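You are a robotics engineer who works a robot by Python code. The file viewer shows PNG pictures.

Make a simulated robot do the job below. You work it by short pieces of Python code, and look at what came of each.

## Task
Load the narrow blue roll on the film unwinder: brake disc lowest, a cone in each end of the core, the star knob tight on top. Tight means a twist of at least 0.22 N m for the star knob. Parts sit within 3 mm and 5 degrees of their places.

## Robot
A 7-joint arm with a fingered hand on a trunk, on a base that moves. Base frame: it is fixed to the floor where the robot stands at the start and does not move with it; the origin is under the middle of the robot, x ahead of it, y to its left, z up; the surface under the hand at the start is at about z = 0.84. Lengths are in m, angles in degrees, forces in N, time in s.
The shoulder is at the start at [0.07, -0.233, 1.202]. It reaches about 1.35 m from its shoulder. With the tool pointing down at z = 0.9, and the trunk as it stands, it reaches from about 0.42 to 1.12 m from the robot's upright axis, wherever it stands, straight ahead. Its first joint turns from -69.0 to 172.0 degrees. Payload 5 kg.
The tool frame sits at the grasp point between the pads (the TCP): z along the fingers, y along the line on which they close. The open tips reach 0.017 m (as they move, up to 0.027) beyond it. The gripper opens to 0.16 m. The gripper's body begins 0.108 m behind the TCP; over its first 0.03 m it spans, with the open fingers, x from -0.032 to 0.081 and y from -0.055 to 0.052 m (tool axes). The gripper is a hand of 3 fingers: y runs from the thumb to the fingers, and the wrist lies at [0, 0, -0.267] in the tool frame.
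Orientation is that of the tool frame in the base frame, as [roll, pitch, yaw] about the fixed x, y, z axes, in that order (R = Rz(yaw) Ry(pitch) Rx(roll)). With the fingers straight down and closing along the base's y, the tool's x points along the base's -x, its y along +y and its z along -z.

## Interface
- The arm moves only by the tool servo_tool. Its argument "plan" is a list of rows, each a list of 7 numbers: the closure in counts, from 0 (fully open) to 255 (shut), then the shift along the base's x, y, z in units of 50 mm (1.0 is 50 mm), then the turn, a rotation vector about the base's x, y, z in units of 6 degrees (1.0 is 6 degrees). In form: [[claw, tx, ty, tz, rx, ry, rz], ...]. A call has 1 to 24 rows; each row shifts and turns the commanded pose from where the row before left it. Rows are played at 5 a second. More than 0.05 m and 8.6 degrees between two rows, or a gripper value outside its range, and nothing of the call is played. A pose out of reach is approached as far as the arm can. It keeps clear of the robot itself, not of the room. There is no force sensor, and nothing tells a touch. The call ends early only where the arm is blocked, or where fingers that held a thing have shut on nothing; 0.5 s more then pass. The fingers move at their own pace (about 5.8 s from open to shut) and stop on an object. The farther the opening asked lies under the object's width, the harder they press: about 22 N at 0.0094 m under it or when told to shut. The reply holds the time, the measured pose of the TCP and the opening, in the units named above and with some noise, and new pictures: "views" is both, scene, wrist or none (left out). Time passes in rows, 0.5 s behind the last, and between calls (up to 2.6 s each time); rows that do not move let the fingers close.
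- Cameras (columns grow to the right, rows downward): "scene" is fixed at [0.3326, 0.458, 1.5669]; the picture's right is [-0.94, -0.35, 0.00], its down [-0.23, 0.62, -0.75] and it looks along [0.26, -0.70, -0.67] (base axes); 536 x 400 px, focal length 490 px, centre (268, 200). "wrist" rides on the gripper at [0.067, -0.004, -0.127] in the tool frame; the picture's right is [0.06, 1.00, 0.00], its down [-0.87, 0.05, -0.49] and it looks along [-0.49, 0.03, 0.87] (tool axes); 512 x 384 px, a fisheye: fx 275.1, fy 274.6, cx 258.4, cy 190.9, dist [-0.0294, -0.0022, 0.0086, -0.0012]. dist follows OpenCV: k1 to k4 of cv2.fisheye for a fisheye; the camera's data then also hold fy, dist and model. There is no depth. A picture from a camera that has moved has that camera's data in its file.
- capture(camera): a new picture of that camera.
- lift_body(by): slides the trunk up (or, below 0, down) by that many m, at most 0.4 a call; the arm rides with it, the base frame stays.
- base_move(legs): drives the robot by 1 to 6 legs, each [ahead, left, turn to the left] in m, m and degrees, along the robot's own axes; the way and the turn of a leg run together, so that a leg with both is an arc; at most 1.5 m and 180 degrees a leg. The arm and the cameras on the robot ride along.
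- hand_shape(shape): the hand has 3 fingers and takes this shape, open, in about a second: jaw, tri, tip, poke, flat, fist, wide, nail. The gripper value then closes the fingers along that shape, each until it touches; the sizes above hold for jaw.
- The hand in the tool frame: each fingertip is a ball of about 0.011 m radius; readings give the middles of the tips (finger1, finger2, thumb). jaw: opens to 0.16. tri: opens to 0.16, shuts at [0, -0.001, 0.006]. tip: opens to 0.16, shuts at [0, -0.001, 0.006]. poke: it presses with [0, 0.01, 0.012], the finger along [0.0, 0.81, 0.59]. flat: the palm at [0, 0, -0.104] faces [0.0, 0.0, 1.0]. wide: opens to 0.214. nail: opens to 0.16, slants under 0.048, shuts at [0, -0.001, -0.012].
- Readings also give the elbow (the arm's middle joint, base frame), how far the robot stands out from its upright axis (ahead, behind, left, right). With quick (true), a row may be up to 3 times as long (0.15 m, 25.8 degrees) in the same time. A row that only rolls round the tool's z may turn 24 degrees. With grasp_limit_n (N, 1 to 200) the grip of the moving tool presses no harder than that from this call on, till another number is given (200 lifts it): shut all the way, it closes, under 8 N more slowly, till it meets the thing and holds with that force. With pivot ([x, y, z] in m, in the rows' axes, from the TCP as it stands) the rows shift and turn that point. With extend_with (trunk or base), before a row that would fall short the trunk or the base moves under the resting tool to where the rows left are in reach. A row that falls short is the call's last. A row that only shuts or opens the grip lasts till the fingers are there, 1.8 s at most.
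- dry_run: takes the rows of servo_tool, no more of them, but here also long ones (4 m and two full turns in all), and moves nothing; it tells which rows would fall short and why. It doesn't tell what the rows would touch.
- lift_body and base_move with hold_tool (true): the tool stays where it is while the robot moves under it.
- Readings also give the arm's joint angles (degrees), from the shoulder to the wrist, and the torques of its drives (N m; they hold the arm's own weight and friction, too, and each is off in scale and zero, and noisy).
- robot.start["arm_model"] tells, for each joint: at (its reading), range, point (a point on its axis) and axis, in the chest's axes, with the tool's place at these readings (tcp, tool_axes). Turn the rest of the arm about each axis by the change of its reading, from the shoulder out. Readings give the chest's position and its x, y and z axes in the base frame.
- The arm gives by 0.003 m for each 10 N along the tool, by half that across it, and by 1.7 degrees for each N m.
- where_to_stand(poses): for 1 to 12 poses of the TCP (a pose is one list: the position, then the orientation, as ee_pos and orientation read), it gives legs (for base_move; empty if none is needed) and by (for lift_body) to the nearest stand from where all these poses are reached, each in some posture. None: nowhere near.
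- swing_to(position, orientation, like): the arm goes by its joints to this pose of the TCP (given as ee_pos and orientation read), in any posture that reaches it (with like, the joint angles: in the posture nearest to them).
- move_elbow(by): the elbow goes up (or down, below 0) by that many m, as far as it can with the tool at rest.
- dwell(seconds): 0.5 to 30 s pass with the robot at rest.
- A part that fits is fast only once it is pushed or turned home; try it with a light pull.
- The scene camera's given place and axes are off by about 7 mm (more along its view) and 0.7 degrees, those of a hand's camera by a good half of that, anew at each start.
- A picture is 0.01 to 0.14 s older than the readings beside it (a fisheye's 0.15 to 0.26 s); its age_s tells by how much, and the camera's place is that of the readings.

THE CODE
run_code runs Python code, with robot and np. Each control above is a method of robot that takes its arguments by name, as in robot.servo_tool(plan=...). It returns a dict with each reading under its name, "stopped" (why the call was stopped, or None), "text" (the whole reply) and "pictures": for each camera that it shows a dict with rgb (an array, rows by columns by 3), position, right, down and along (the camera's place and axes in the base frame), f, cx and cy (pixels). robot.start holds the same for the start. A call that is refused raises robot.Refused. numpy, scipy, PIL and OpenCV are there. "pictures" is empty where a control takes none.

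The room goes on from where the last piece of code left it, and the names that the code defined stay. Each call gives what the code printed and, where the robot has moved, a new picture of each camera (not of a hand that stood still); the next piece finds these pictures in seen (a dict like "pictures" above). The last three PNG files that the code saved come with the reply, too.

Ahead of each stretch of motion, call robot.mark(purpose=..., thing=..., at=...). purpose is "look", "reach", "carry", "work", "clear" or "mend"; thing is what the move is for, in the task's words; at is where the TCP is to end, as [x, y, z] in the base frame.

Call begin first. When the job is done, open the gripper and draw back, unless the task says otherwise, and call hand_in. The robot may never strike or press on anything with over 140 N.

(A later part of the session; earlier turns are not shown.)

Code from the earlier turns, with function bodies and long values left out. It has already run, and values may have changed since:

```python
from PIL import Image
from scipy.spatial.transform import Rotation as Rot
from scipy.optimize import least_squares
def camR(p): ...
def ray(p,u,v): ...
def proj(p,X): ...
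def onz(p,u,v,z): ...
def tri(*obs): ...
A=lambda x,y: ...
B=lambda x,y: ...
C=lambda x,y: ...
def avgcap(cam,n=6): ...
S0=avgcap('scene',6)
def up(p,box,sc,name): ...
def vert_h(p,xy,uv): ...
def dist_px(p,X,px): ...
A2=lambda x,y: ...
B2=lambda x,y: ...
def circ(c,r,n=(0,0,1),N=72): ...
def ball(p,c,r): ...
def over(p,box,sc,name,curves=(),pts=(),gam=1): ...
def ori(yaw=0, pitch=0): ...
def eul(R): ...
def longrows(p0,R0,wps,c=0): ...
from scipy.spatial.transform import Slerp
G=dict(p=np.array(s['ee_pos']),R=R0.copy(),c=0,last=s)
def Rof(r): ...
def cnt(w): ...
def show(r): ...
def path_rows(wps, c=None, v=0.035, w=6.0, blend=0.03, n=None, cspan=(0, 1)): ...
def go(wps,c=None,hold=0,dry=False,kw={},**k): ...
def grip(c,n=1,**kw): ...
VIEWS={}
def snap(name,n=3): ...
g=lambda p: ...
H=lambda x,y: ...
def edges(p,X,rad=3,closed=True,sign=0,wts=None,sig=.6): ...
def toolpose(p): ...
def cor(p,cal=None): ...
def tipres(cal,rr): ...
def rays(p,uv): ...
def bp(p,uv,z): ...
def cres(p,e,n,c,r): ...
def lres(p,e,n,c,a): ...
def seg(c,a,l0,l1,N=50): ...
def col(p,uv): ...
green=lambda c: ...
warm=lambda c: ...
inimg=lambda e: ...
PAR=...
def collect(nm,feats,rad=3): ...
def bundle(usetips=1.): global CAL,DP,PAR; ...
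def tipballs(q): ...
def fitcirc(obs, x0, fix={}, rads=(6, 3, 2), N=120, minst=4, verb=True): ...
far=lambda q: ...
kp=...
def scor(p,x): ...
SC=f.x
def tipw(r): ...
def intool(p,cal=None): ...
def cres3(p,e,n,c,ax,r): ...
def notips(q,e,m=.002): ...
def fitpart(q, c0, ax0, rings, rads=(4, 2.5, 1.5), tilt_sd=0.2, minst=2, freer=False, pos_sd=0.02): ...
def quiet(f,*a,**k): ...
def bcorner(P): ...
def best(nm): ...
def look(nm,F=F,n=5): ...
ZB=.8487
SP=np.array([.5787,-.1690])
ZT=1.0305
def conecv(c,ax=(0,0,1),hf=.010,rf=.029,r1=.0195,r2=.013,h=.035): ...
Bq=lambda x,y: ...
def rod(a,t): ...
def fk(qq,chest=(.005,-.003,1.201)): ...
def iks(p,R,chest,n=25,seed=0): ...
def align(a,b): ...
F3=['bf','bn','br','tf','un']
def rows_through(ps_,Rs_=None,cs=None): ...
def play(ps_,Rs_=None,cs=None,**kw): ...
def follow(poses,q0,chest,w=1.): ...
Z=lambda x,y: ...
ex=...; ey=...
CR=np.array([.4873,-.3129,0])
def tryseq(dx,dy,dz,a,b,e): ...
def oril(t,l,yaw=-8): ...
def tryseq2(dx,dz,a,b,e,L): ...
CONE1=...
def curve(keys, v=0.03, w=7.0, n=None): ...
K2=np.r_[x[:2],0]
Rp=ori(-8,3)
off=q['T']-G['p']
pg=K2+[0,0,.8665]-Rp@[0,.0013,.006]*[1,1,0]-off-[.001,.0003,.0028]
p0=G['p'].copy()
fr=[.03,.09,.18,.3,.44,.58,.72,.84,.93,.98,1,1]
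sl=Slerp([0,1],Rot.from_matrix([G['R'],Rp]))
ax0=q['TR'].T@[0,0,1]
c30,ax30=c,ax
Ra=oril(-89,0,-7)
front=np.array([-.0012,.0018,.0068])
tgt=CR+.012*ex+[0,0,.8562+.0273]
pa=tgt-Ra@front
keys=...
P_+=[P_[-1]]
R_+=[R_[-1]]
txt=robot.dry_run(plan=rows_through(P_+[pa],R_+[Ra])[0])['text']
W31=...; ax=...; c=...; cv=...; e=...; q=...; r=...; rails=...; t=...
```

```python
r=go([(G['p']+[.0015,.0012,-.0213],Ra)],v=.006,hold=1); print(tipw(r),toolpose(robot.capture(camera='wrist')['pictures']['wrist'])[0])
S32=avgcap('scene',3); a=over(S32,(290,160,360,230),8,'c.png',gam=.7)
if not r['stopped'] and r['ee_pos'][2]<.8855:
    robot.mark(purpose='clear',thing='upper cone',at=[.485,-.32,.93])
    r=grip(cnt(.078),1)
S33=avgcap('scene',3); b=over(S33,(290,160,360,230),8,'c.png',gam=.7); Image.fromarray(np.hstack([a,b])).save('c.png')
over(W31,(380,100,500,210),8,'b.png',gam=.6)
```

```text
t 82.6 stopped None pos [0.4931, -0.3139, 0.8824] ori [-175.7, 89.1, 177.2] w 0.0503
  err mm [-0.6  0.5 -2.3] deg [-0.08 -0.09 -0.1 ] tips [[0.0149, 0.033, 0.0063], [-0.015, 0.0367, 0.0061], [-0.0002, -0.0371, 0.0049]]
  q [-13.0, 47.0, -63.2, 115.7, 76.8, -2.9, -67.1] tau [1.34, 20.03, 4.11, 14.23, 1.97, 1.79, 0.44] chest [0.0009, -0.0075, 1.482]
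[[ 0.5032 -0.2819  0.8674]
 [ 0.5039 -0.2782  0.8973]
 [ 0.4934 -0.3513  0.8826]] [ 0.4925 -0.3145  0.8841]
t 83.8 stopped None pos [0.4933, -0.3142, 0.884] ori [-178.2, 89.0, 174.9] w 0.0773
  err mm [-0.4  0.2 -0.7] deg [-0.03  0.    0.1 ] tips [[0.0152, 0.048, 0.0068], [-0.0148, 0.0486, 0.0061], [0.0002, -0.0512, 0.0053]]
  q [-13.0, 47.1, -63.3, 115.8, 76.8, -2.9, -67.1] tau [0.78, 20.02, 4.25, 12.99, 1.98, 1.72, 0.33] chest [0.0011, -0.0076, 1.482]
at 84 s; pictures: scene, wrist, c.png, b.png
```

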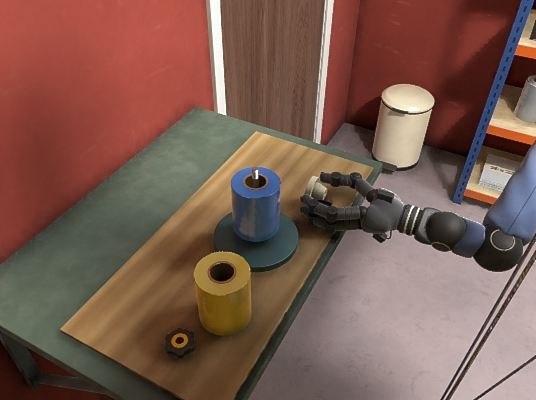

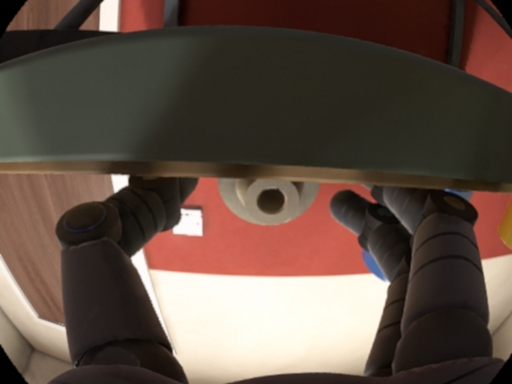

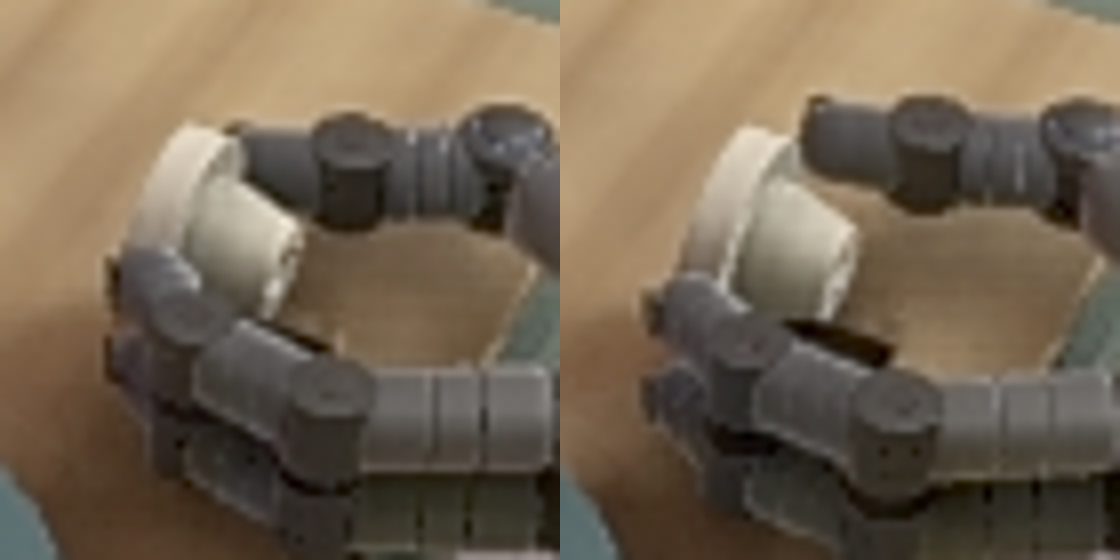

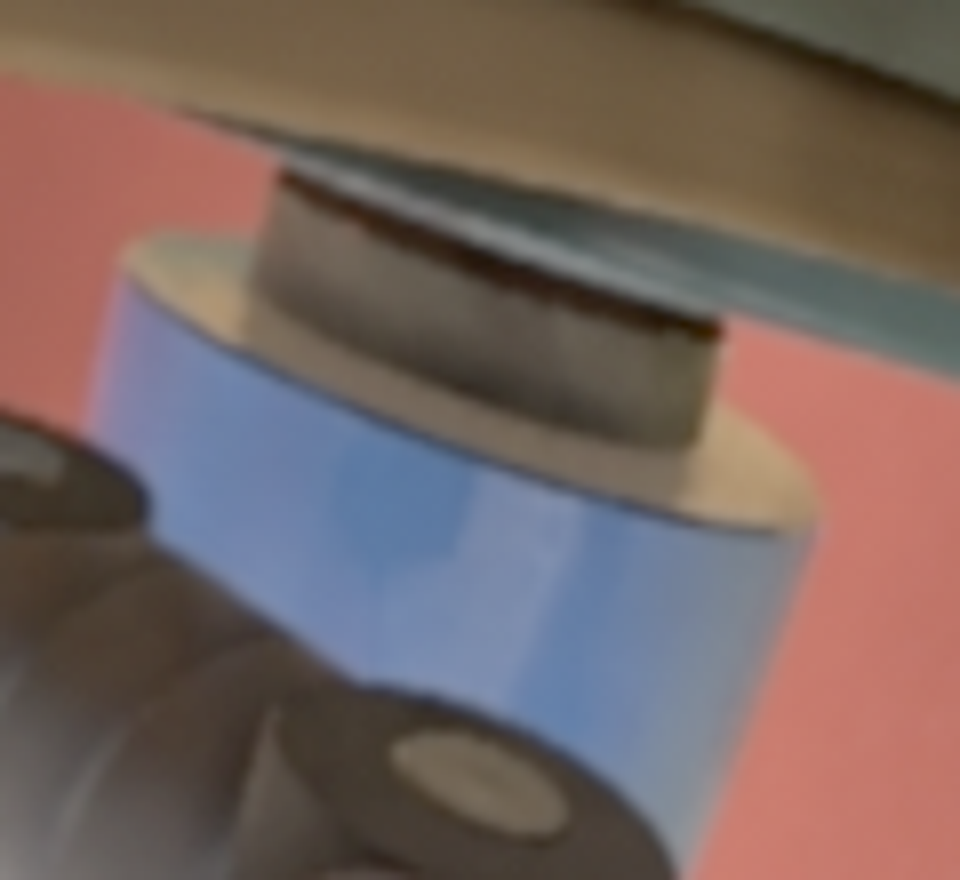

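```python
t=intool(VIEWS['W28'])
def onx(t,uv,x):
    d=rays(t,uv); return t['position']+d*((x-t['position'][0])/d[:,0])[:,None]
print('f1 hubs',onx(t,[(452,203),(428,197),(476,211),(394,161),(376,157),(411,166)],.028))
print('thumb hubs',onx(t,[(89,217),(60,230),(120,208),(158,178),(136,183)],.015))
def Rreg(tau,rho): return Rot.from_rotvec(ex*np.radians(rho)).as_matrix()@ori(-8,tau)
def params(R,x0):
    f=least_squares(lambda k:Rot.from_matrix(oril(*k)@R.T).as_rotvec(),x0); return f.x
CM=CR+.0185*ex+[0,0,.8562+.0272]
for tau,rho in[(57,0),(62,0),(62,10),(67,10),(67,15),(72,15)]:
    Rr=Rreg(tau,rho); pr_=CM-Rr@[0,.0013,.0058]; Rpl=ori(-8,tau-90)
    w=[([.488,-.316,.94],oril(-86,2)),([.50,-.345,.975],oril(-52,24)),([.53,-.36,.985],oril(-15,24)),([.54,-.35,.975],oril(25,14)),(pr_-.045*Rr[:,2]+[0,0,.01],Rr),(pr_,Rr),(pr_+[0,0,.04],Rr),([.54,-.31,1.05],oril(25,5)),([.578,-.17,1.075],Rpl),([.578,-.17,1.02],Rpl)]
    print(tau,rho,robot.dry_run(plan=longrows(G['p'],G['R'],w,c=130))['text'].split('\n')[0][:170])
```

```text
f1 hubs [[ 0.028   0.0645 -0.0576]
 [ 0.028   0.0544 -0.054 ]
 [ 0.028   0.0746 -0.0628]
 [ 0.028   0.0549 -0.0219]
 [ 0.028   0.0465 -0.0192]
 [ 0.028   0.0624 -0.0259]]
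thumb hubs [[ 0.015  -0.0671 -0.0575]
 [ 0.015  -0.0753 -0.0669]
 [ 0.015  -0.0569 -0.0501]
 [ 0.015  -0.0494 -0.0253]
 [ 0.015  -0.058  -0.0306]]
57 0 every row is in reach
62 0 every row is in reach
62 10 every row is in reach
67 10 would fall short: row 5 (row 5: joint 3, 5 at its end (1 is at the shoulder); short by 0.005 m and 4.0 degrees; another posture of the arm reaches the last pose; with ext
67 15 would fall short: row 5 (row 5: joint 3, 5 at its end (1 is at the shoulder); short by 0.006 m and 4.0 degrees; another posture of the arm reaches the last pose; with ext
72 15 would fall short: row 5, 6, 7 (row 5: joint 3, 5 at its end (1 is at the shoulder); short by 0.012 m and 9.0 degrees; another posture of the arm reaches the last pose; wi
at 84 s; pictures: scene, wrist
```

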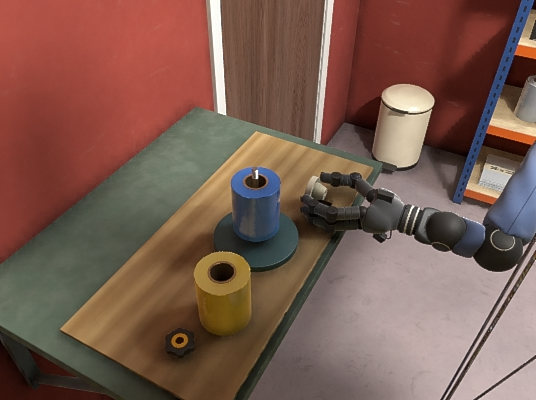

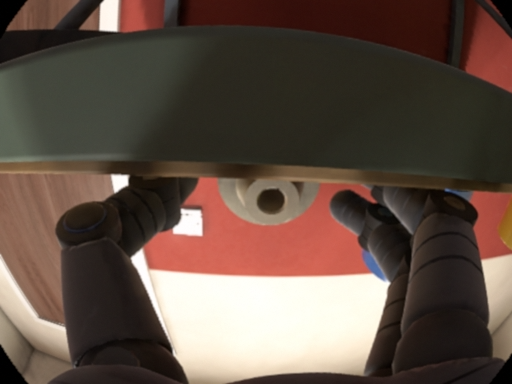

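```python
Rr=Rreg(65,8); pr_=CM-Rr@[0,.0013,.0058]; Rpre=Rreg(58,8); ppre=pr_-.036*Rr[:,2]+[0,0,.012]; kp_=params(Rpre,[58,5,-15]); print(kp_,ppre)
keys=[[*G['p'],-89,0,-7],[.490,-.3155,.945,-85,2,-7],[.50,-.345,.98,-52,22,-8],[.525,-.36,.988,-15,23,-8],[.54,-.35,.975,25,14,-10],[*ppre,*kp_]]
P_,R_=curve(keys,v=.028,w=8.,n=24)
rows=rows_through(P_,R_)[0]; print(np.round([np.linalg.norm(x[4:])*6 for x in rows],1))
# clearance of the fingers from the standing cone and the roll on the way
fing=[(x_,y_,z_) for x_ in(.015,-.015) for y_,z_ in((.049,.006),(.06,-.02),(.069,-.057))]+[(0,-.051,.005),(0,-.056,-.025),(0,-.07,-.057)]
cp=np.vstack([circ(CM+h*ex,.029,ex) for h in(-.006,.006)]+[circ(CM-.03*ex,.013,ex)])
PP=[G['p']]+P_; RR=[G['R']]+R_; cl=[];cr=[]
for i in range(len(P_)):
    for f_ in(.33,.66,1):
        X=(PP[i]+np.array(fing)@RR[i].T)*(1-f_)+(PP[i+1]+np.array(fing)@RR[i+1].T)*f_
        cl.append(np.linalg.norm(X[:,None]-cp[None],axis=2).min()-.012); cr.append(np.linalg.norm(X[:,:2]-SP,axis=1).min()-.045-.016)
print('cone',min(cl),'roll',min(cr))
txt=robot.dry_run(plan=rows)['text']; print(txt)
if txt.startswith('every') and min(cl)>.005 and min(cr)>.015:
    robot.mark(purpose='reach',thing='upper cone, from its back',at=[float(x) for x in pr_])
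    r=play(P_,R_)
    if r['stopped']: G['p']=np.array(r['ee_pos']); G['R']=Rof(r)
    W34=snap('W34',4); q=cor(W34); print(q['T'])
    over(q,(170,60,370,240),5,'a.png',rails+conecv(CM+.006*ex,-ex,hf=.012,h=.0363)[:2]+[circ(CM+.006*ex,.0065,ex,24)])
```

```text
[57.0865 14.8404  4.5428] [ 0.5426 -0.3245  0.9127]
[0.2 1.  2.8 7.4 7.6 7.6 7.6 7.5 7.6 7.6 7.6 7.6 7.6 7.6 7.6 7.6 7.6 7.6 7.6 7.6 7.6 7.6 6.1 3. ]
cone 0.0076474939325834775 roll 0.038918078129650396
every row is in reach
fingertips at the last pose, as now bent (base frame): [[0.535, -0.277, 0.928], [0.552, -0.276, 0.903], [0.531, -0.375, 0.902]]
t 89.5 stopped None pos [0.5423, -0.3263, 0.9121] ori [164.8, -57.1, -175.5] w 0.0782
  err mm [-0.3 -1.8 -0.6] deg [ 0.19  0.03 -0.34] tips [[0.0152, 0.048, 0.0068], [-0.0148, 0.0486, 0.0061], [0.0002, -0.0512, 0.0053]]
  q [86.9, 32.7, -134.2, 80.1, -83.2, 53.1, 33.0] tau [46.45, 0.81, 11.62, -2.38, -1.49, 1.04, 0.31] chest [0.0078, -0.0067, 1.4823]
[ 0.5422 -0.3256  0.9104]
at 90 s; pictures: scene, wrist, a.png
```

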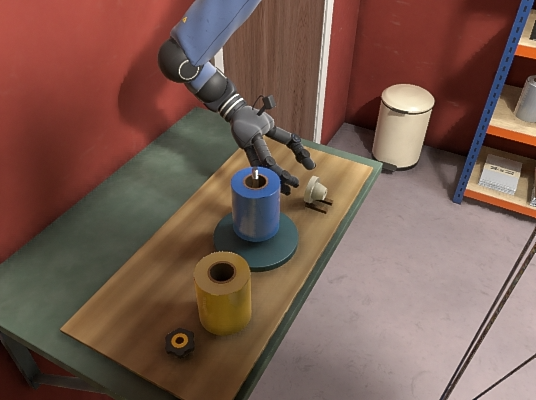

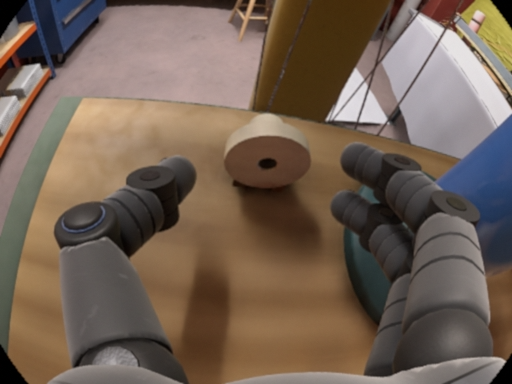

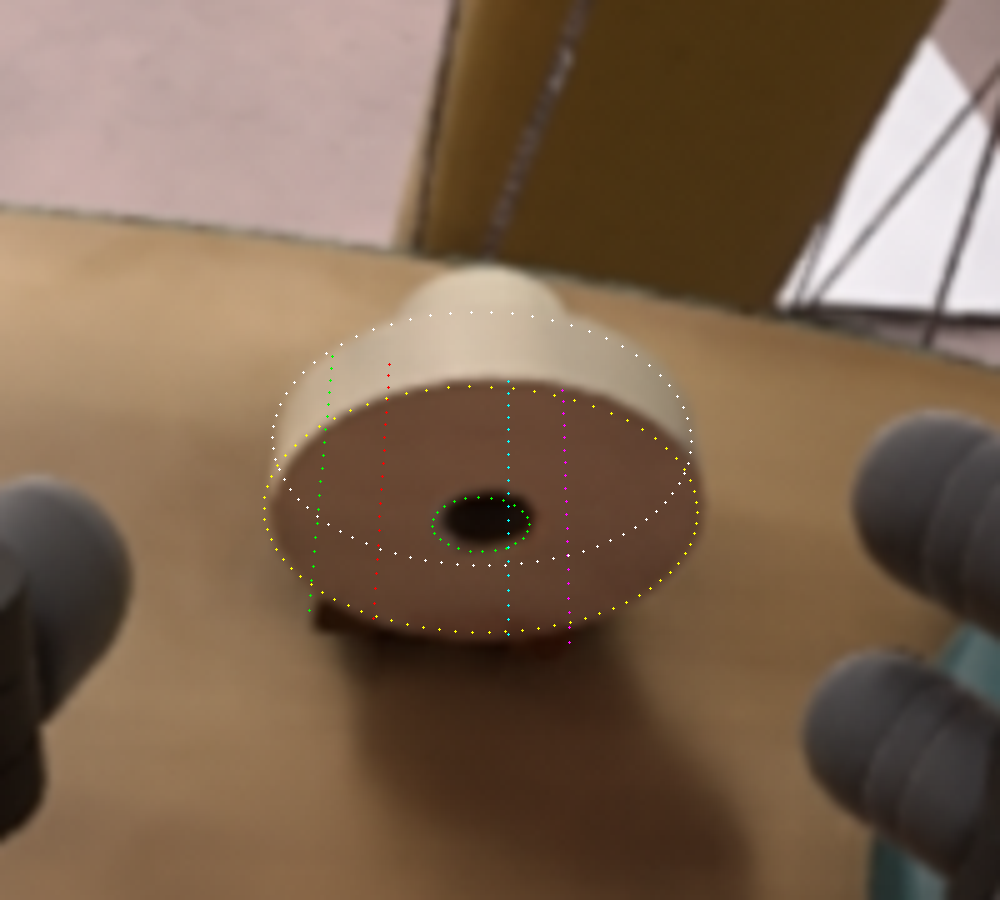

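```python
t=intool(W34); q=cor(W34)
CONE2=[(0,.0291,'all',None),(0,.0063,'all',(1,1,1)),(.012,.0291,'near',(0,-1,-1)),(.0363,.013,lambda X,e,fr:fr<-.55,(0,-1,-1))]
c0=q['TR'].T@(CM+.006*ex-q['T']); ax0=q['TR'].T@-ex
c,ax,cv,e=fitpart(t,c0,ax0,CONE2,rads=(3,2,1.5),pos_sd=.001); over(t,(210,100,330,205),8,'b.png',cv,e)
cm=q['T']+q['TR']@(c+.006*ax); aw=q['TR']@ax; print('mid',cm,(cm-CM)*1e3,'axis',aw,-ex)
off=q['T']-G['p']; print(off)
pg=cm-Rr@[0,.0013,.0056]-off
go([(pg,Rr)],c=cnt(.068),v=.012,dry=True)
r=go([(pg,Rr)],c=cnt(.068),v=.012,hold=2)
W35=snap('W35',4); t=intool(W35); q=cor(W35)
c,ax,cv,e=fitpart(t,q['TR'].T@(cm-.006*aw-q['T']),q['TR'].T@aw,CONE2,rads=(4,2,1.5),pos_sd=.001); over(t,(180,110,370,260),5,'a.png',cv,e)
print('mid in tool',c+.006*ax,'tips along axis from back face',(t['tips']-c)@ax)
```

```text
c [-0.0066  0.0018  0.042 ] ax [ 0.4866 -0.0368  0.8728] dr [-0.     -0.0005  0.0002  0.0008] [(115, 0.1), (36, 0.94), (31, 0.11), (11, 0.1)]
mid [ 0.5053 -0.3145  0.8829] [-0.2749  1.0506 -0.5405] axis [-0.992   0.1151 -0.0526] [-0.9897  0.1432 -0.    ]
[-0.0004 -0.001  -0.0023]
5 every row is in reach
fingertips at the last pose, as now bent (base frame): [[0.504, -0.268, 0.904], [0.518, -0.267, 0.877], [0.499, -0.366, 0.877]]
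t 91.0 stopped None pos [0.5118, -0.3171, 0.8868] ori [161.7, -63.7, -171.5] w 0.0679
  err mm [ 1.3 -1.3 -0.5] deg [-0.02 -0.1  -0.03] tips [[0.0152, 0.0445, 0.007], [-0.0148, 0.0455, 0.0059], [-0.0002, -0.0461, 0.0052]]
  q [86.5, 25.7, -145.6, 78.4, -77.1, 63.1, 31.6] tau [47.28, 1.31, 8.64, -1.63, -1.43, 1.08, 0.34] chest [0.0072, -0.0049, 1.4817]
c [-0.0024  0.0011  0.0002] ax [ 0.3788 -0.0279  0.9251] dr [-0.     -0.0006  0.0003  0.0005] [(116, 0.1), (28, 0.84), (35, 0.2), (9, 0.01)]
mid in tool [-0.0001  0.0009  0.0058] tips along axis from back face [ 0.0117 -0.0007  0.0068]
at 91 s; pictures: scene, wrist, b.png, a.png
```

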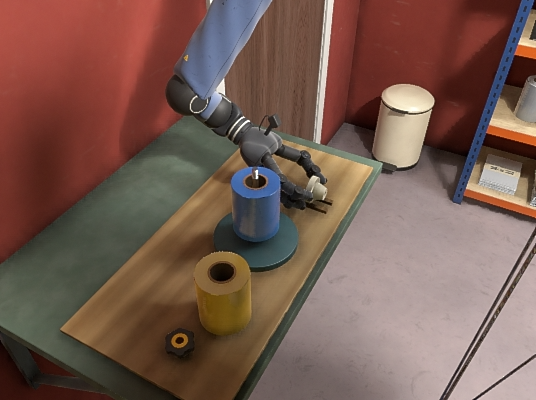

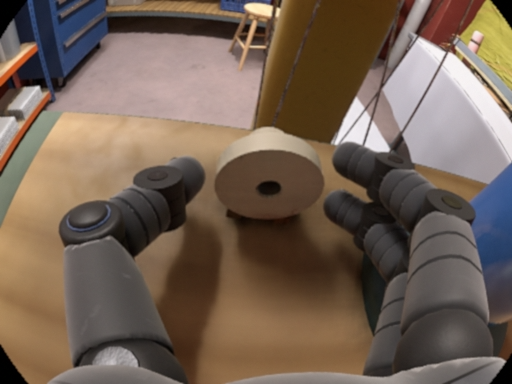

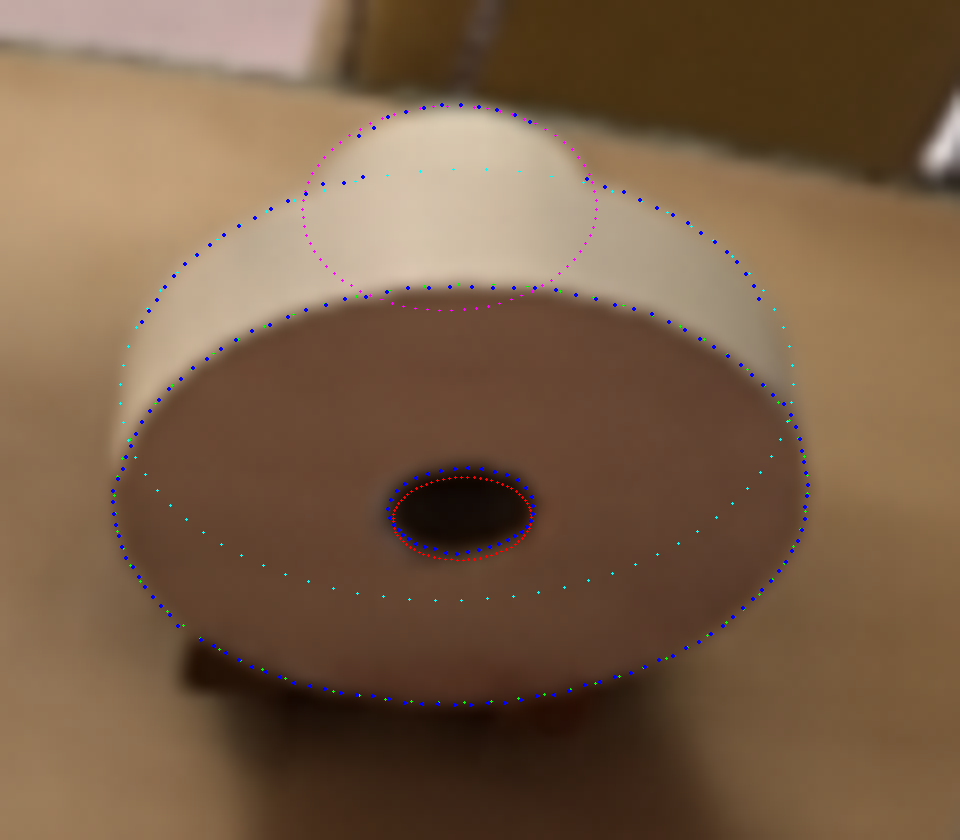

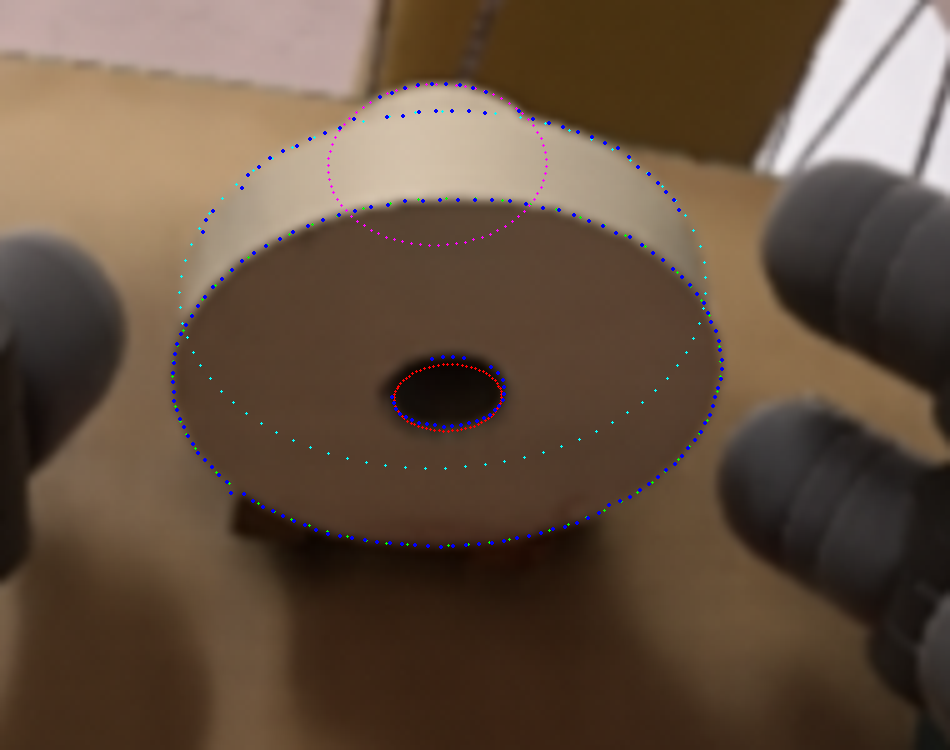

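```python
c35,ax35=c,ax
r=grip(255,1,grasp_limit_n=10)
t=intool(snap('W36',3)); c,ax,cv,e=fitpart(t,c35,ax35,CONE2,rads=(6,4,2,1.5),pos_sd=.003); over(t,(180,110,370,260),5,'a.png',cv,e)
print('tips along axis',(t['tips']-c)@ax)
if np.degrees(np.arccos(ax@ax35))<7:
    robot.mark(purpose='carry',thing='upper cone',at=[.578,-.17,1.025])
    r=go([(G['p']+[0,0,.022],Rreg(61,8))],v=.009,hold=1)
    if r['stopped']: G['p']=np.array(r['ee_pos']); G['R']=Rof(r)
    t=intool(snap('W37',3)); c,ax,cv,e=fitpart(t,c,ax,CONE2,rads=(6,4,2,1.5),pos_sd=.003); over(t,(180,110,370,260),5,'b.png',cv,e)
    print('tips along axis',(t['tips']-c)@ax)
```

```text
t 92.5 stopped None pos [0.5119, -0.3171, 0.8867] ori [161.7, -63.7, -171.6] w 0.0502
  err mm [ 1.4 -1.3 -0.6] deg [-0.02 -0.1  -0.13] tips [[0.015, 0.0366, 0.0066], [-0.0142, 0.0347, 0.0059], [0.0004, -0.0368, 0.0055]]
  q [86.5, 25.8, -145.5, 78.5, -77.1, 63.0, 31.7] tau [47.09, 1.14, 8.24, -2.16, -1.5, 1.06, 0.38] chest [0.0073, -0.005, 1.4817]
c [-0.0017  0.0019 -0.0001] ax [ 0.3676 -0.029   0.9295] dr [-0.     -0.0007  0.0004  0.0005] [(72, 0.1), (26, 0.78), (29, 0.13), (9, 0.09)]
tips along axis [0.0114 0.     0.0071]
t 93.8 stopped None pos [0.5111, -0.3176, 0.9073] ori [163.5, -60.1, -173.5] w 0.0502
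  err mm [ 0.6 -1.8 -2. ] deg [0.16 0.14 0.12] tips [[0.015, 0.0366, 0.0066], [-0.0142, 0.0347, 0.0059], [0.0004, -0.0368, 0.0055]]
  q [89.2, 30.5, -141.4, 84.3, -75.5, 57.5, 37.4] tau [45.77, 0.37, 10.14, -1.77, -1.53, 1.33, 0.27] chest [0.0072, -0.0052, 1.4818]
c [-0.0017  0.0018 -0.0003] ax [ 0.357  -0.0281  0.9337] dr [-0.     -0.0006  0.0004  0.0005] [(72, 0.1), (30, 0.83), (29, 0.18), (7, 0.12)]
tips along axis [0.0114 0.0003 0.0072]
at 94 s; pictures: scene, wrist, a.png, b.png
```

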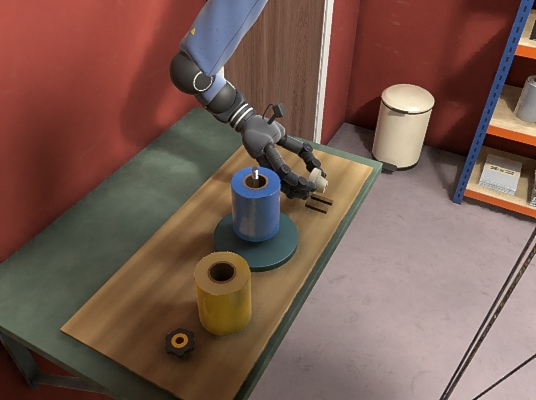

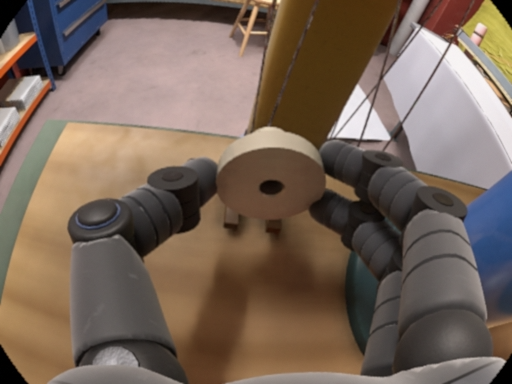

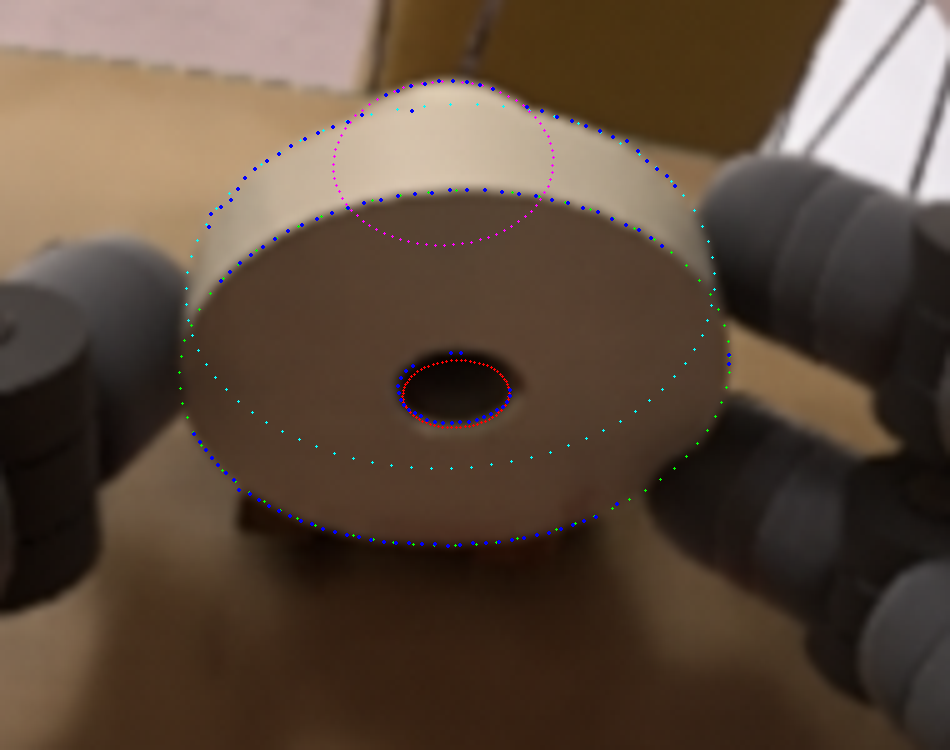

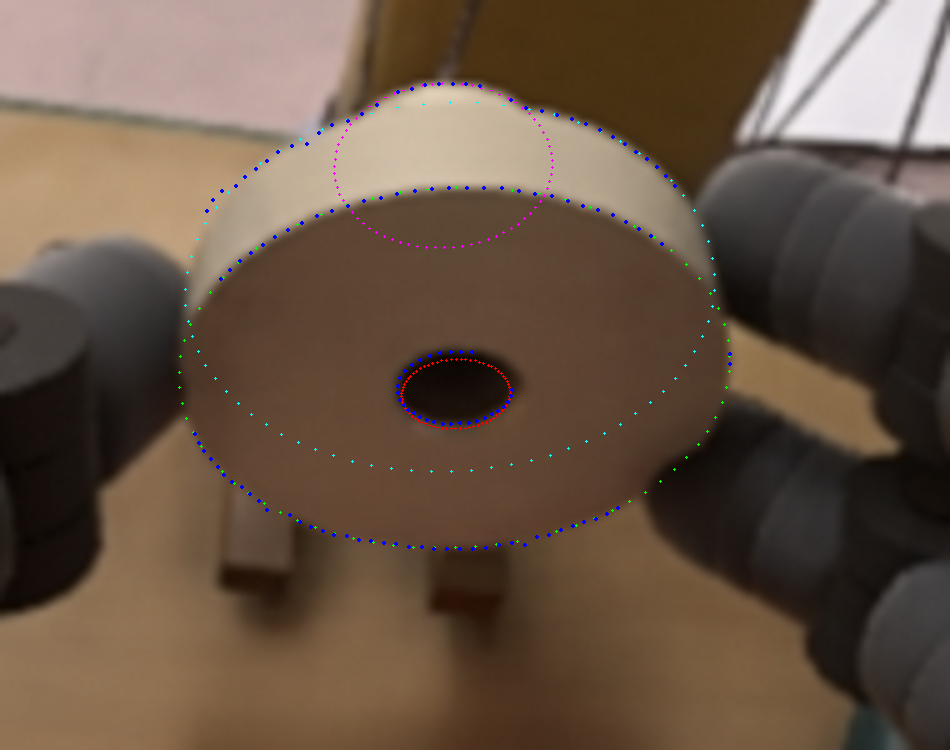

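```python
def lin(p):
    q_=dict(p); a=(p['f32']/255.)**2.2; q_['f32']=a*255*2; return q_
CONE3=[(0,.0291,'all',None),(.012,.0291,lambda X,e,fr:(fr<-.15)&(fr>-.62),None),(.0363,.013,lambda X,e,fr:fr<-.5,None)]
for nm in('W35','W37'): fitpart(lin(intool(VIEWS[nm])),c,ax,CONE3,rads=(3,2,1.5),pos_sd=.003)
q=best('W28'); print('known',q['TR'].T@(K2+[0,0,ZB]-q['T']),q['TR'].T@[0,0,1])
fitpart(lin(intool(VIEWS['W28'])),[-.001,.001,.018],[.05,0,-1],CONE1+[(.0363,.013,lambda X,e,fr:fr>.35,None)],pos_sd=.003,freer=True)
axu=np.array([.375,-.028,.926]); axu/=np.linalg.norm(axu); tipu=c+.0363*ax
def Rhold(yaw): R=ori(yaw,-22); return align(R@axu,[0,0,-1])@R
for yaw in(-30,-18):
    Rpl=Rhold(yaw); kpl=params(Rpl,[-22,0,yaw]); ppl=np.r_[SP,ZT+.024]-Rpl@tipu
    keys=[[*G['p'],*params(G['R'],[60,15,5])],[.53,-.315,1.0,32,10,-6],[.56,-.265,1.078,-2,4,yaw*.7],[*ppl,*kpl]]
    P_,R_=curve(keys,v=.025,w=6.5); P_+=[P_[-1]]*2; R_+=[R_[-1]]*2
    txt=robot.dry_run(plan=rows_through(P_+[ppl-[0,0,.07]],R_+[Rpl])[0])['text']; print(yaw,len(P_),ppl,txt)
    o=follow(list(zip(P_,R_)),np.radians(G['last']['joint angles']),G['last']['chest position'],w=.3); print(np.round(np.degrees(o[-1][0])))
    X=np.vstack([p_+np.array(fing+[tuple(tipu)])@R.T for p_,R in zip(P_,R_)]); d=np.linalg.norm(X[:,:2]-SP,axis=1)
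    print('clear roll',np.maximum(d-.045,X[:,2]-1.0).min()-.014,'spindle',np.maximum(d-.006,X[:,2]-ZT).min())
```

```text
c [-0.002   0.001  -0.0003] ax [ 0.3843 -0.026   0.9228] dr [ 0.      0.     -0.0002] [(116, 0.1), (31, 0.11), (9, 0.1)]
c [-0.0013  0.0018 -0.0008] ax [ 0.3579 -0.0261  0.9334] dr [-0.  0.  0.] [(72, 0.1), (35, 0.12), (9, 0.09)]
known [-0.001   0.0008  0.0183] [ 0.0464  0.0066 -0.9989]
c [-0.0027  0.0016  0.0201] ax [ 0.0687  0.004  -0.9976] dr [ 0.     -0.0001  0.0003  0.0006] [(81, 0.1), (29, 0.12), (36, 0.11), (18, 0.12)]
-30 18 [ 0.5759 -0.1695  1.0899] every row is in reach
fingertips at the last pose, as now bent (base frame): [[0.584, -0.133, 1.009], [0.607, -0.148, 1.02], [0.559, -0.204, 1.014]]
[ 112.   25. -127.  138.  -73.  -21.  139.]
clear roll 0.029104651448002603 spindle 0.022968034202683008
-18 18 [ 0.5761 -0.1701  1.0899] every row is in reach
fingertips at the last pose, as now bent (base frame): [[0.576, -0.133, 1.009], [0.602, -0.143, 1.02], [0.566, -0.207, 1.013]]
[ 110.   30. -125.  140.  -72.  -25.  124.]
clear roll 0.02851207746995943 spindle 0.0230134651236924
at 94 s; pictures: scene, wrist
```

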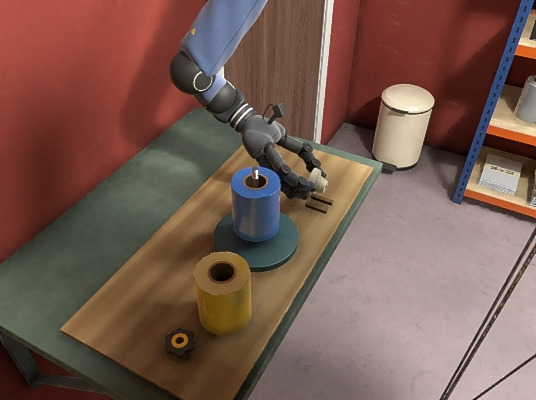

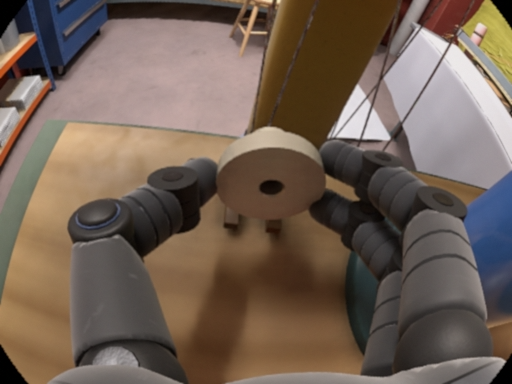

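```python
for nm,k0 in(('W11',[.6877,-.3563]),('W25',[.649,-.4635]),('W26',[.6495,-.460]),('W28',K2[:2])):
    q=best(nm); fitcirc([(lin(q),lambda X,e,n,c_:(np.sum((X-c_)*(X-q['position']),1)>-.0002)&notips(q,e)&((X-c_)@q['TR'][:,0]>-.023),None)],[*k0,.8607,.029],fix={2:.8607},rads=(4,2,1.5))
yaw=-22
Rpl=Rhold(yaw); kpl=params(Rpl,[-22,0,yaw]); ppl=np.r_[SP,ZT+.024]-Rpl@tipu
keys=[[*G['p'],*params(G['R'],[60,15,5])],[.53,-.315,1.0,32,10,-6],[.56,-.265,1.082,-2,4,yaw*.7],[*(ppl+[0,-.008,.006]),*kpl],[*ppl,*kpl]]
P_,R_=curve(keys,v=.025,w=6.5); P_+=[P_[-1]]*2; R_+=[R_[-1]]*2
txt=robot.dry_run(plan=rows_through(P_+[ppl-[0,0,.07]],R_+[Rpl])[0])['text']; print(txt)
if txt.startswith('every'):
    r=play(P_,R_)
    if r['stopped']: G['p']=np.array(r['ee_pos']); G['R']=Rof(r)
    F4=['bf','bl','br','tf','tl','un']
    q=look('W38',F4); t=intool(VIEWS['W38'])
    c,ax,cv,e=fitpart(lin(t),c,ax,CONE3,rads=(3,2,1.5),pos_sd=.003)
    print('tip',q['T']+q['TR']@(c+.0363*ax),'axis',q['TR']@ax)
    over(q,(200,80,340,230),7,'a.png',[circ([*SP,ZT],.005,N=24)]+[q['T']+x@q['TR'].T for x in cv],e)
    S38=avgcap('scene',5); over(S38,(220,115,290,195),12,'c.png')
```

```text
circle [ 0.688  -0.3563  0.8607  0.029 ] [(56, 0.1)]
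circle [ 0.649  -0.4632  0.8607  0.0289] [(75, 0.1)]
circle [ 0.6502 -0.4599  0.8607  0.0287] [(36, 0.09)]
circle [ 0.65   -0.4585  0.8607  0.0288] [(59, 0.08)]
every row is in reach
fingertips at the last pose, as now bent (base frame): [[0.578, -0.133, 1.009], [0.604, -0.144, 1.02], [0.564, -0.206, 1.013]]
t 97.7 stopped None pos [0.5757, -0.1697, 1.0887] ori [178.1, 22.0, 157.5] w 0.0502
  err mm [-0.3  0.2 -1.2] deg [ 0.16 -0.03  0.21] tips [[0.015, 0.0366, 0.0066], [-0.0142, 0.0347, 0.0059], [0.0004, -0.0368, 0.0055]]
  q [110.4, 28.8, -124.3, 139.9, -73.7, -24.5, 129.8] tau [37.22, -3.65, 12.23, -0.65, -0.49, -0.36, 0.33] chest [0.0066, -0.0054, 1.483]
un [ 0.5781 -0.1691  0.862   0.0843] dp [ 0.2294 -0.8027 -0.1312 -0.6994 -0.1562 -0.3606] tool [ 0.5741 -0.171   1.0889] true-cmd [-1.9338 -1.1743 -0.9839]
c [-0.0013  0.0017 -0.0006] ax [ 0.3596 -0.0223  0.9328] dr [-0.      0.     -0.0001] [(72, 0.1), (37, 0.1), (9, 0.06)]
tip [ 0.5763 -0.1698  1.0537] axis [ 0.0192  0.0018 -0.9998]
at 98 s; pictures: scene, wrist, a.png, c.png
```

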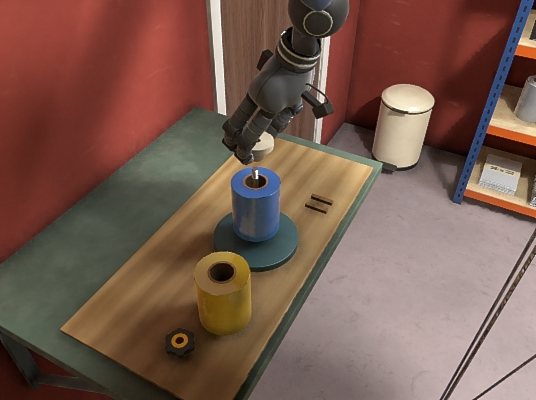

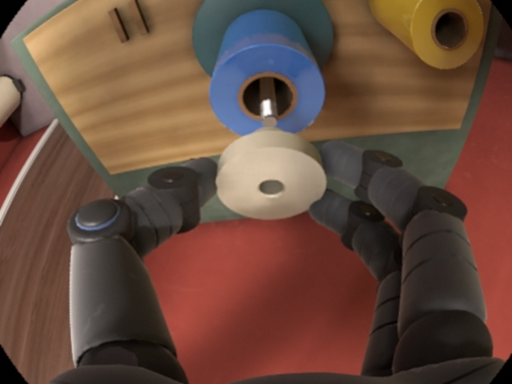

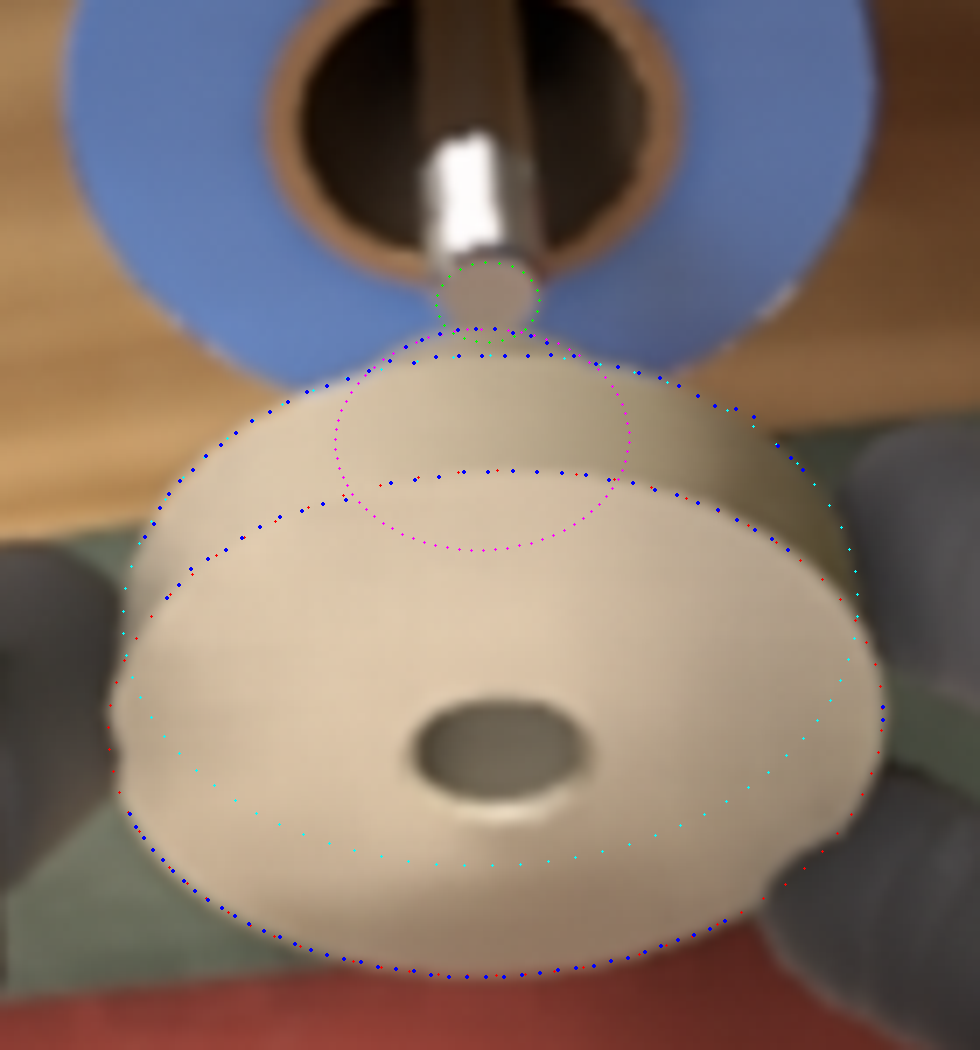

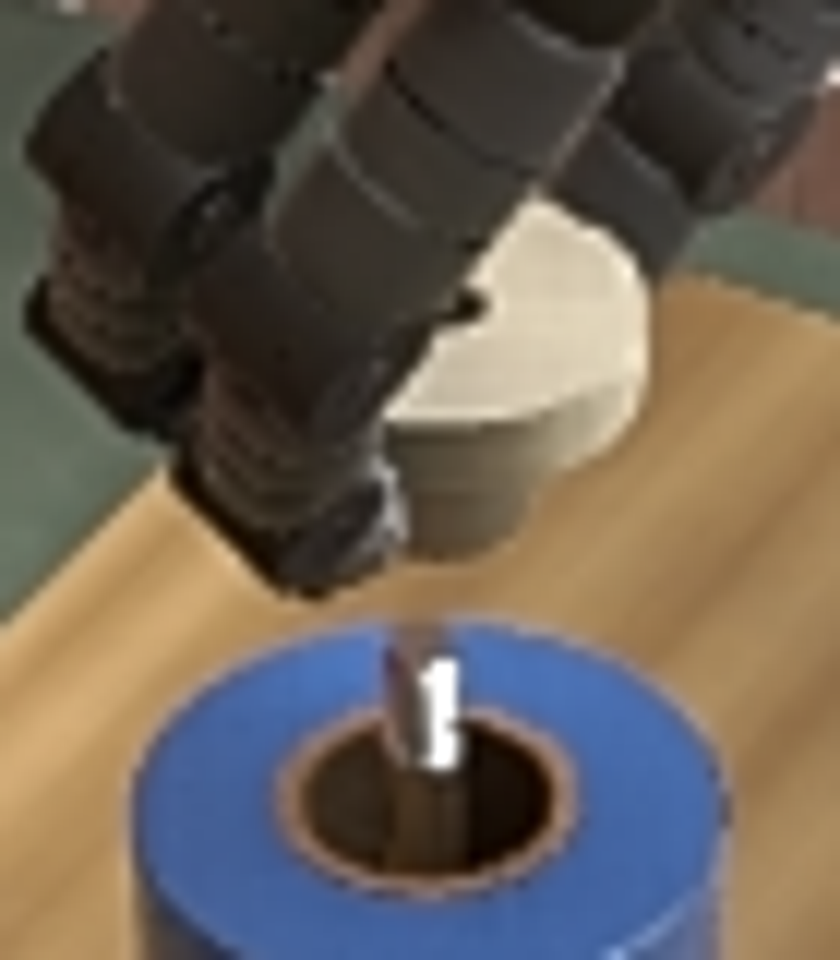

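```python
CONE3=[(0,.02885,'all',None),(.012,.02885,lambda X,e,fr:(fr<-.15),None),(.0361,.0129,lambda X,e,fr:fr<-.5,None)]
c,ax,cv,e=fitpart(lin(t),c,ax,CONE3,rads=(2,1.5),pos_sd=.003)
print('back',q['T']+q['TR']@c,'tip',q['T']+q['TR']@(c+.0361*ax),'axis',q['TR']@ax)
print('spindle seen',bp(q,[(200+490/7,80+300/7)],ZT))
RC,_=fitcirc([(lin(q),lambda X,e,n,c_:np.abs((X-c_)@q['TR'][:,1])>.008,(1,.5,0))],[*SP,1.0,.0189],fix={2:1.0},minst=2)
kp2=kp[:4]+[(np.r_[SP,ZT],(215+521/13,115+697/13)),(np.r_[.5783,-.1696,.8763],(232+260/11,200+323/11)),(np.r_[.6877,-.3563,.885],A2(258,455)),(np.r_[.649,-.4635,.885],A2(703,153)),(np.r_[.5200,-.3786,.9594],B2(317,180)),(np.r_[RC[:2],1.0],(220+428/12,115+800/12))]
f=least_squares(lambda x:np.r_[np.concatenate([(proj(scor(S0,x),X)[0]-uv)/.3 for X,uv in kp2]),x[:3]/.01,x[3:]/.012],SC,x_scale=.001,loss='soft_l1'); SC=f.x; print(SC,np.round(f.fun*.3,2))
sq=scor(S38,SC); cvw=[q['T']+x@q['TR'].T for x in cv+[circ(c,.0068,ax,24)]]
over(sq,(240,125,282,182),18,'c.png',[circ([*SP,ZT],.005,N=24)]+cvw)
```

```text
c [-0.0007  0.0017 -0.0017] ax [ 0.3594 -0.0229  0.9329] dr [ 0.      0.     -0.0001] [(72, 0.09), (37, 0.11), (9, 0.05)]
back [ 0.5748 -0.1696  1.0908] tip [ 0.5754 -0.1695  1.0547] axis [ 0.0192  0.0011 -0.9998]
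spindle seen [[ 0.5784 -0.1687  1.0305]]
circle [ 0.5775 -0.1688  1.      0.0194] [(88, 0.11)]
[-0.0027  0.0056  0.0001  0.0006  0.009  -0.0055] [ 0.11 -0.12 -0.34  0.19  0.15  0.15 -0.18 -0.5  -0.06 -0.26  0.42  0.36  0.07 -0.12 -0.02 -0.42 -0.24  0.35  0.1   0.21 -0.08  0.17  0.    0.02
  0.23 -0.14]
at 98 s; pictures: c.png
```

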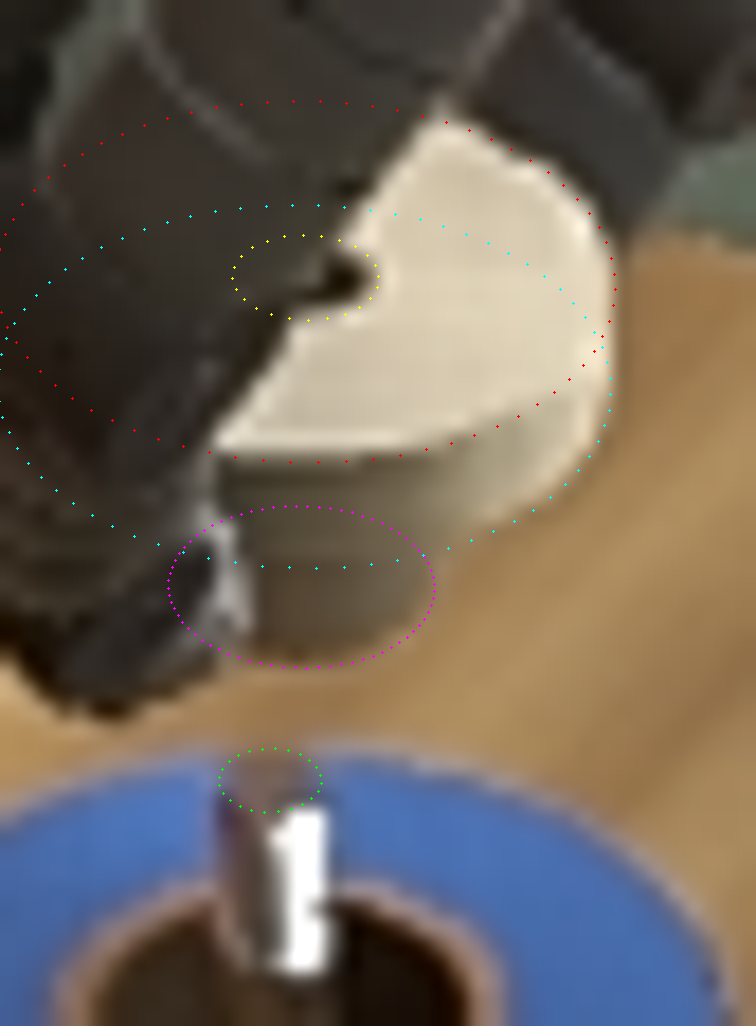

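```python
tipS=np.array([.5785,-.1688,ZT]); tipu=c+.0361*ax
D=align(q['TR']@ax,[.003,0,-1]); Rc=D@G['R']; off=q['T']-G['p']
pt=tipS+[0,0,.003]-D@q['TR']@tipu-off
r=go([(pt+[0,0,.008],Rc),(pt,Rc)],v=.007,blend=.004,hold=2)
q=look('W39',F4); t=intool(VIEWS['W39'])
c,ax,cv,e=fitpart(lin(t),c,ax,CONE3,rads=(2,1.5),pos_sd=.003)
RC2,_=fitcirc([(lin(q),lambda X,e,n,c_:(np.abs((X-c_)@q['TR'][:,1])>.008)&((X-c_)@q['TR'][:,0]>-.008),(1,.5,0))],RC,fix={2:1.0,3:RC[3]},minst=2,rads=(3,2))
print('tip-top',(q['T']+q['TR']@(c+.0361*ax)-tipS)*1e3,'axis',q['TR']@ax,'core shift',(RC2-RC)*1e3)
S39=avgcap('scene',4); sq=scor(S39,SC); cvw=[q['T']+x@q['TR'].T for x in cv+[circ(c,.0068,ax,24)]]
over(sq,(240,130,282,185),16,'c.png',[circ([*SP,ZT],.005,N=24)]+cvw)
```

```text
t 99.2 stopped None pos [0.5797, -0.17, 1.0678] ori [178.7, 21.4, 157.7] w 0.0502
  err mm [ 0.1 -0.9 -0.9] deg [-0.06 -0.18  0.19] tips [[0.015, 0.0366, 0.0066], [-0.0142, 0.0347, 0.0059], [0.0004, -0.0368, 0.0055]]
  q [108.2, 28.9, -124.8, 138.1, -73.1, -25.5, 127.9] tau [38.75, -3.24, 13.02, 0.48, -0.39, -0.21, 0.28] chest [0.0067, -0.0051, 1.483]
un [ 0.5781 -0.1691  0.8621  0.0843] dp [-0.6188  0.0423  0.1544  1.9679  0.0366 -0.015 ] tool [ 0.5796 -0.1709  1.0677] true-cmd [-0.0038 -1.7937 -1.0437]
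c [-0.0007  0.0017 -0.0018] ax [ 0.3607 -0.0245  0.9324] dr [ 0.  0. -0.] [(70, 0.1), (38, 0.11), (9, 0.1)]
circle [ 0.5784 -0.169   1.      0.0194] [(62, 0.11)]
tip-top [ 1.7606 -0.7005  3.0431] axis [ 0.0003 -0.0039 -1.    ] core shift [ 0.9398 -0.2052  0.0001  0.0006]
at 99 s; pictures: scene, wrist, c.png
```

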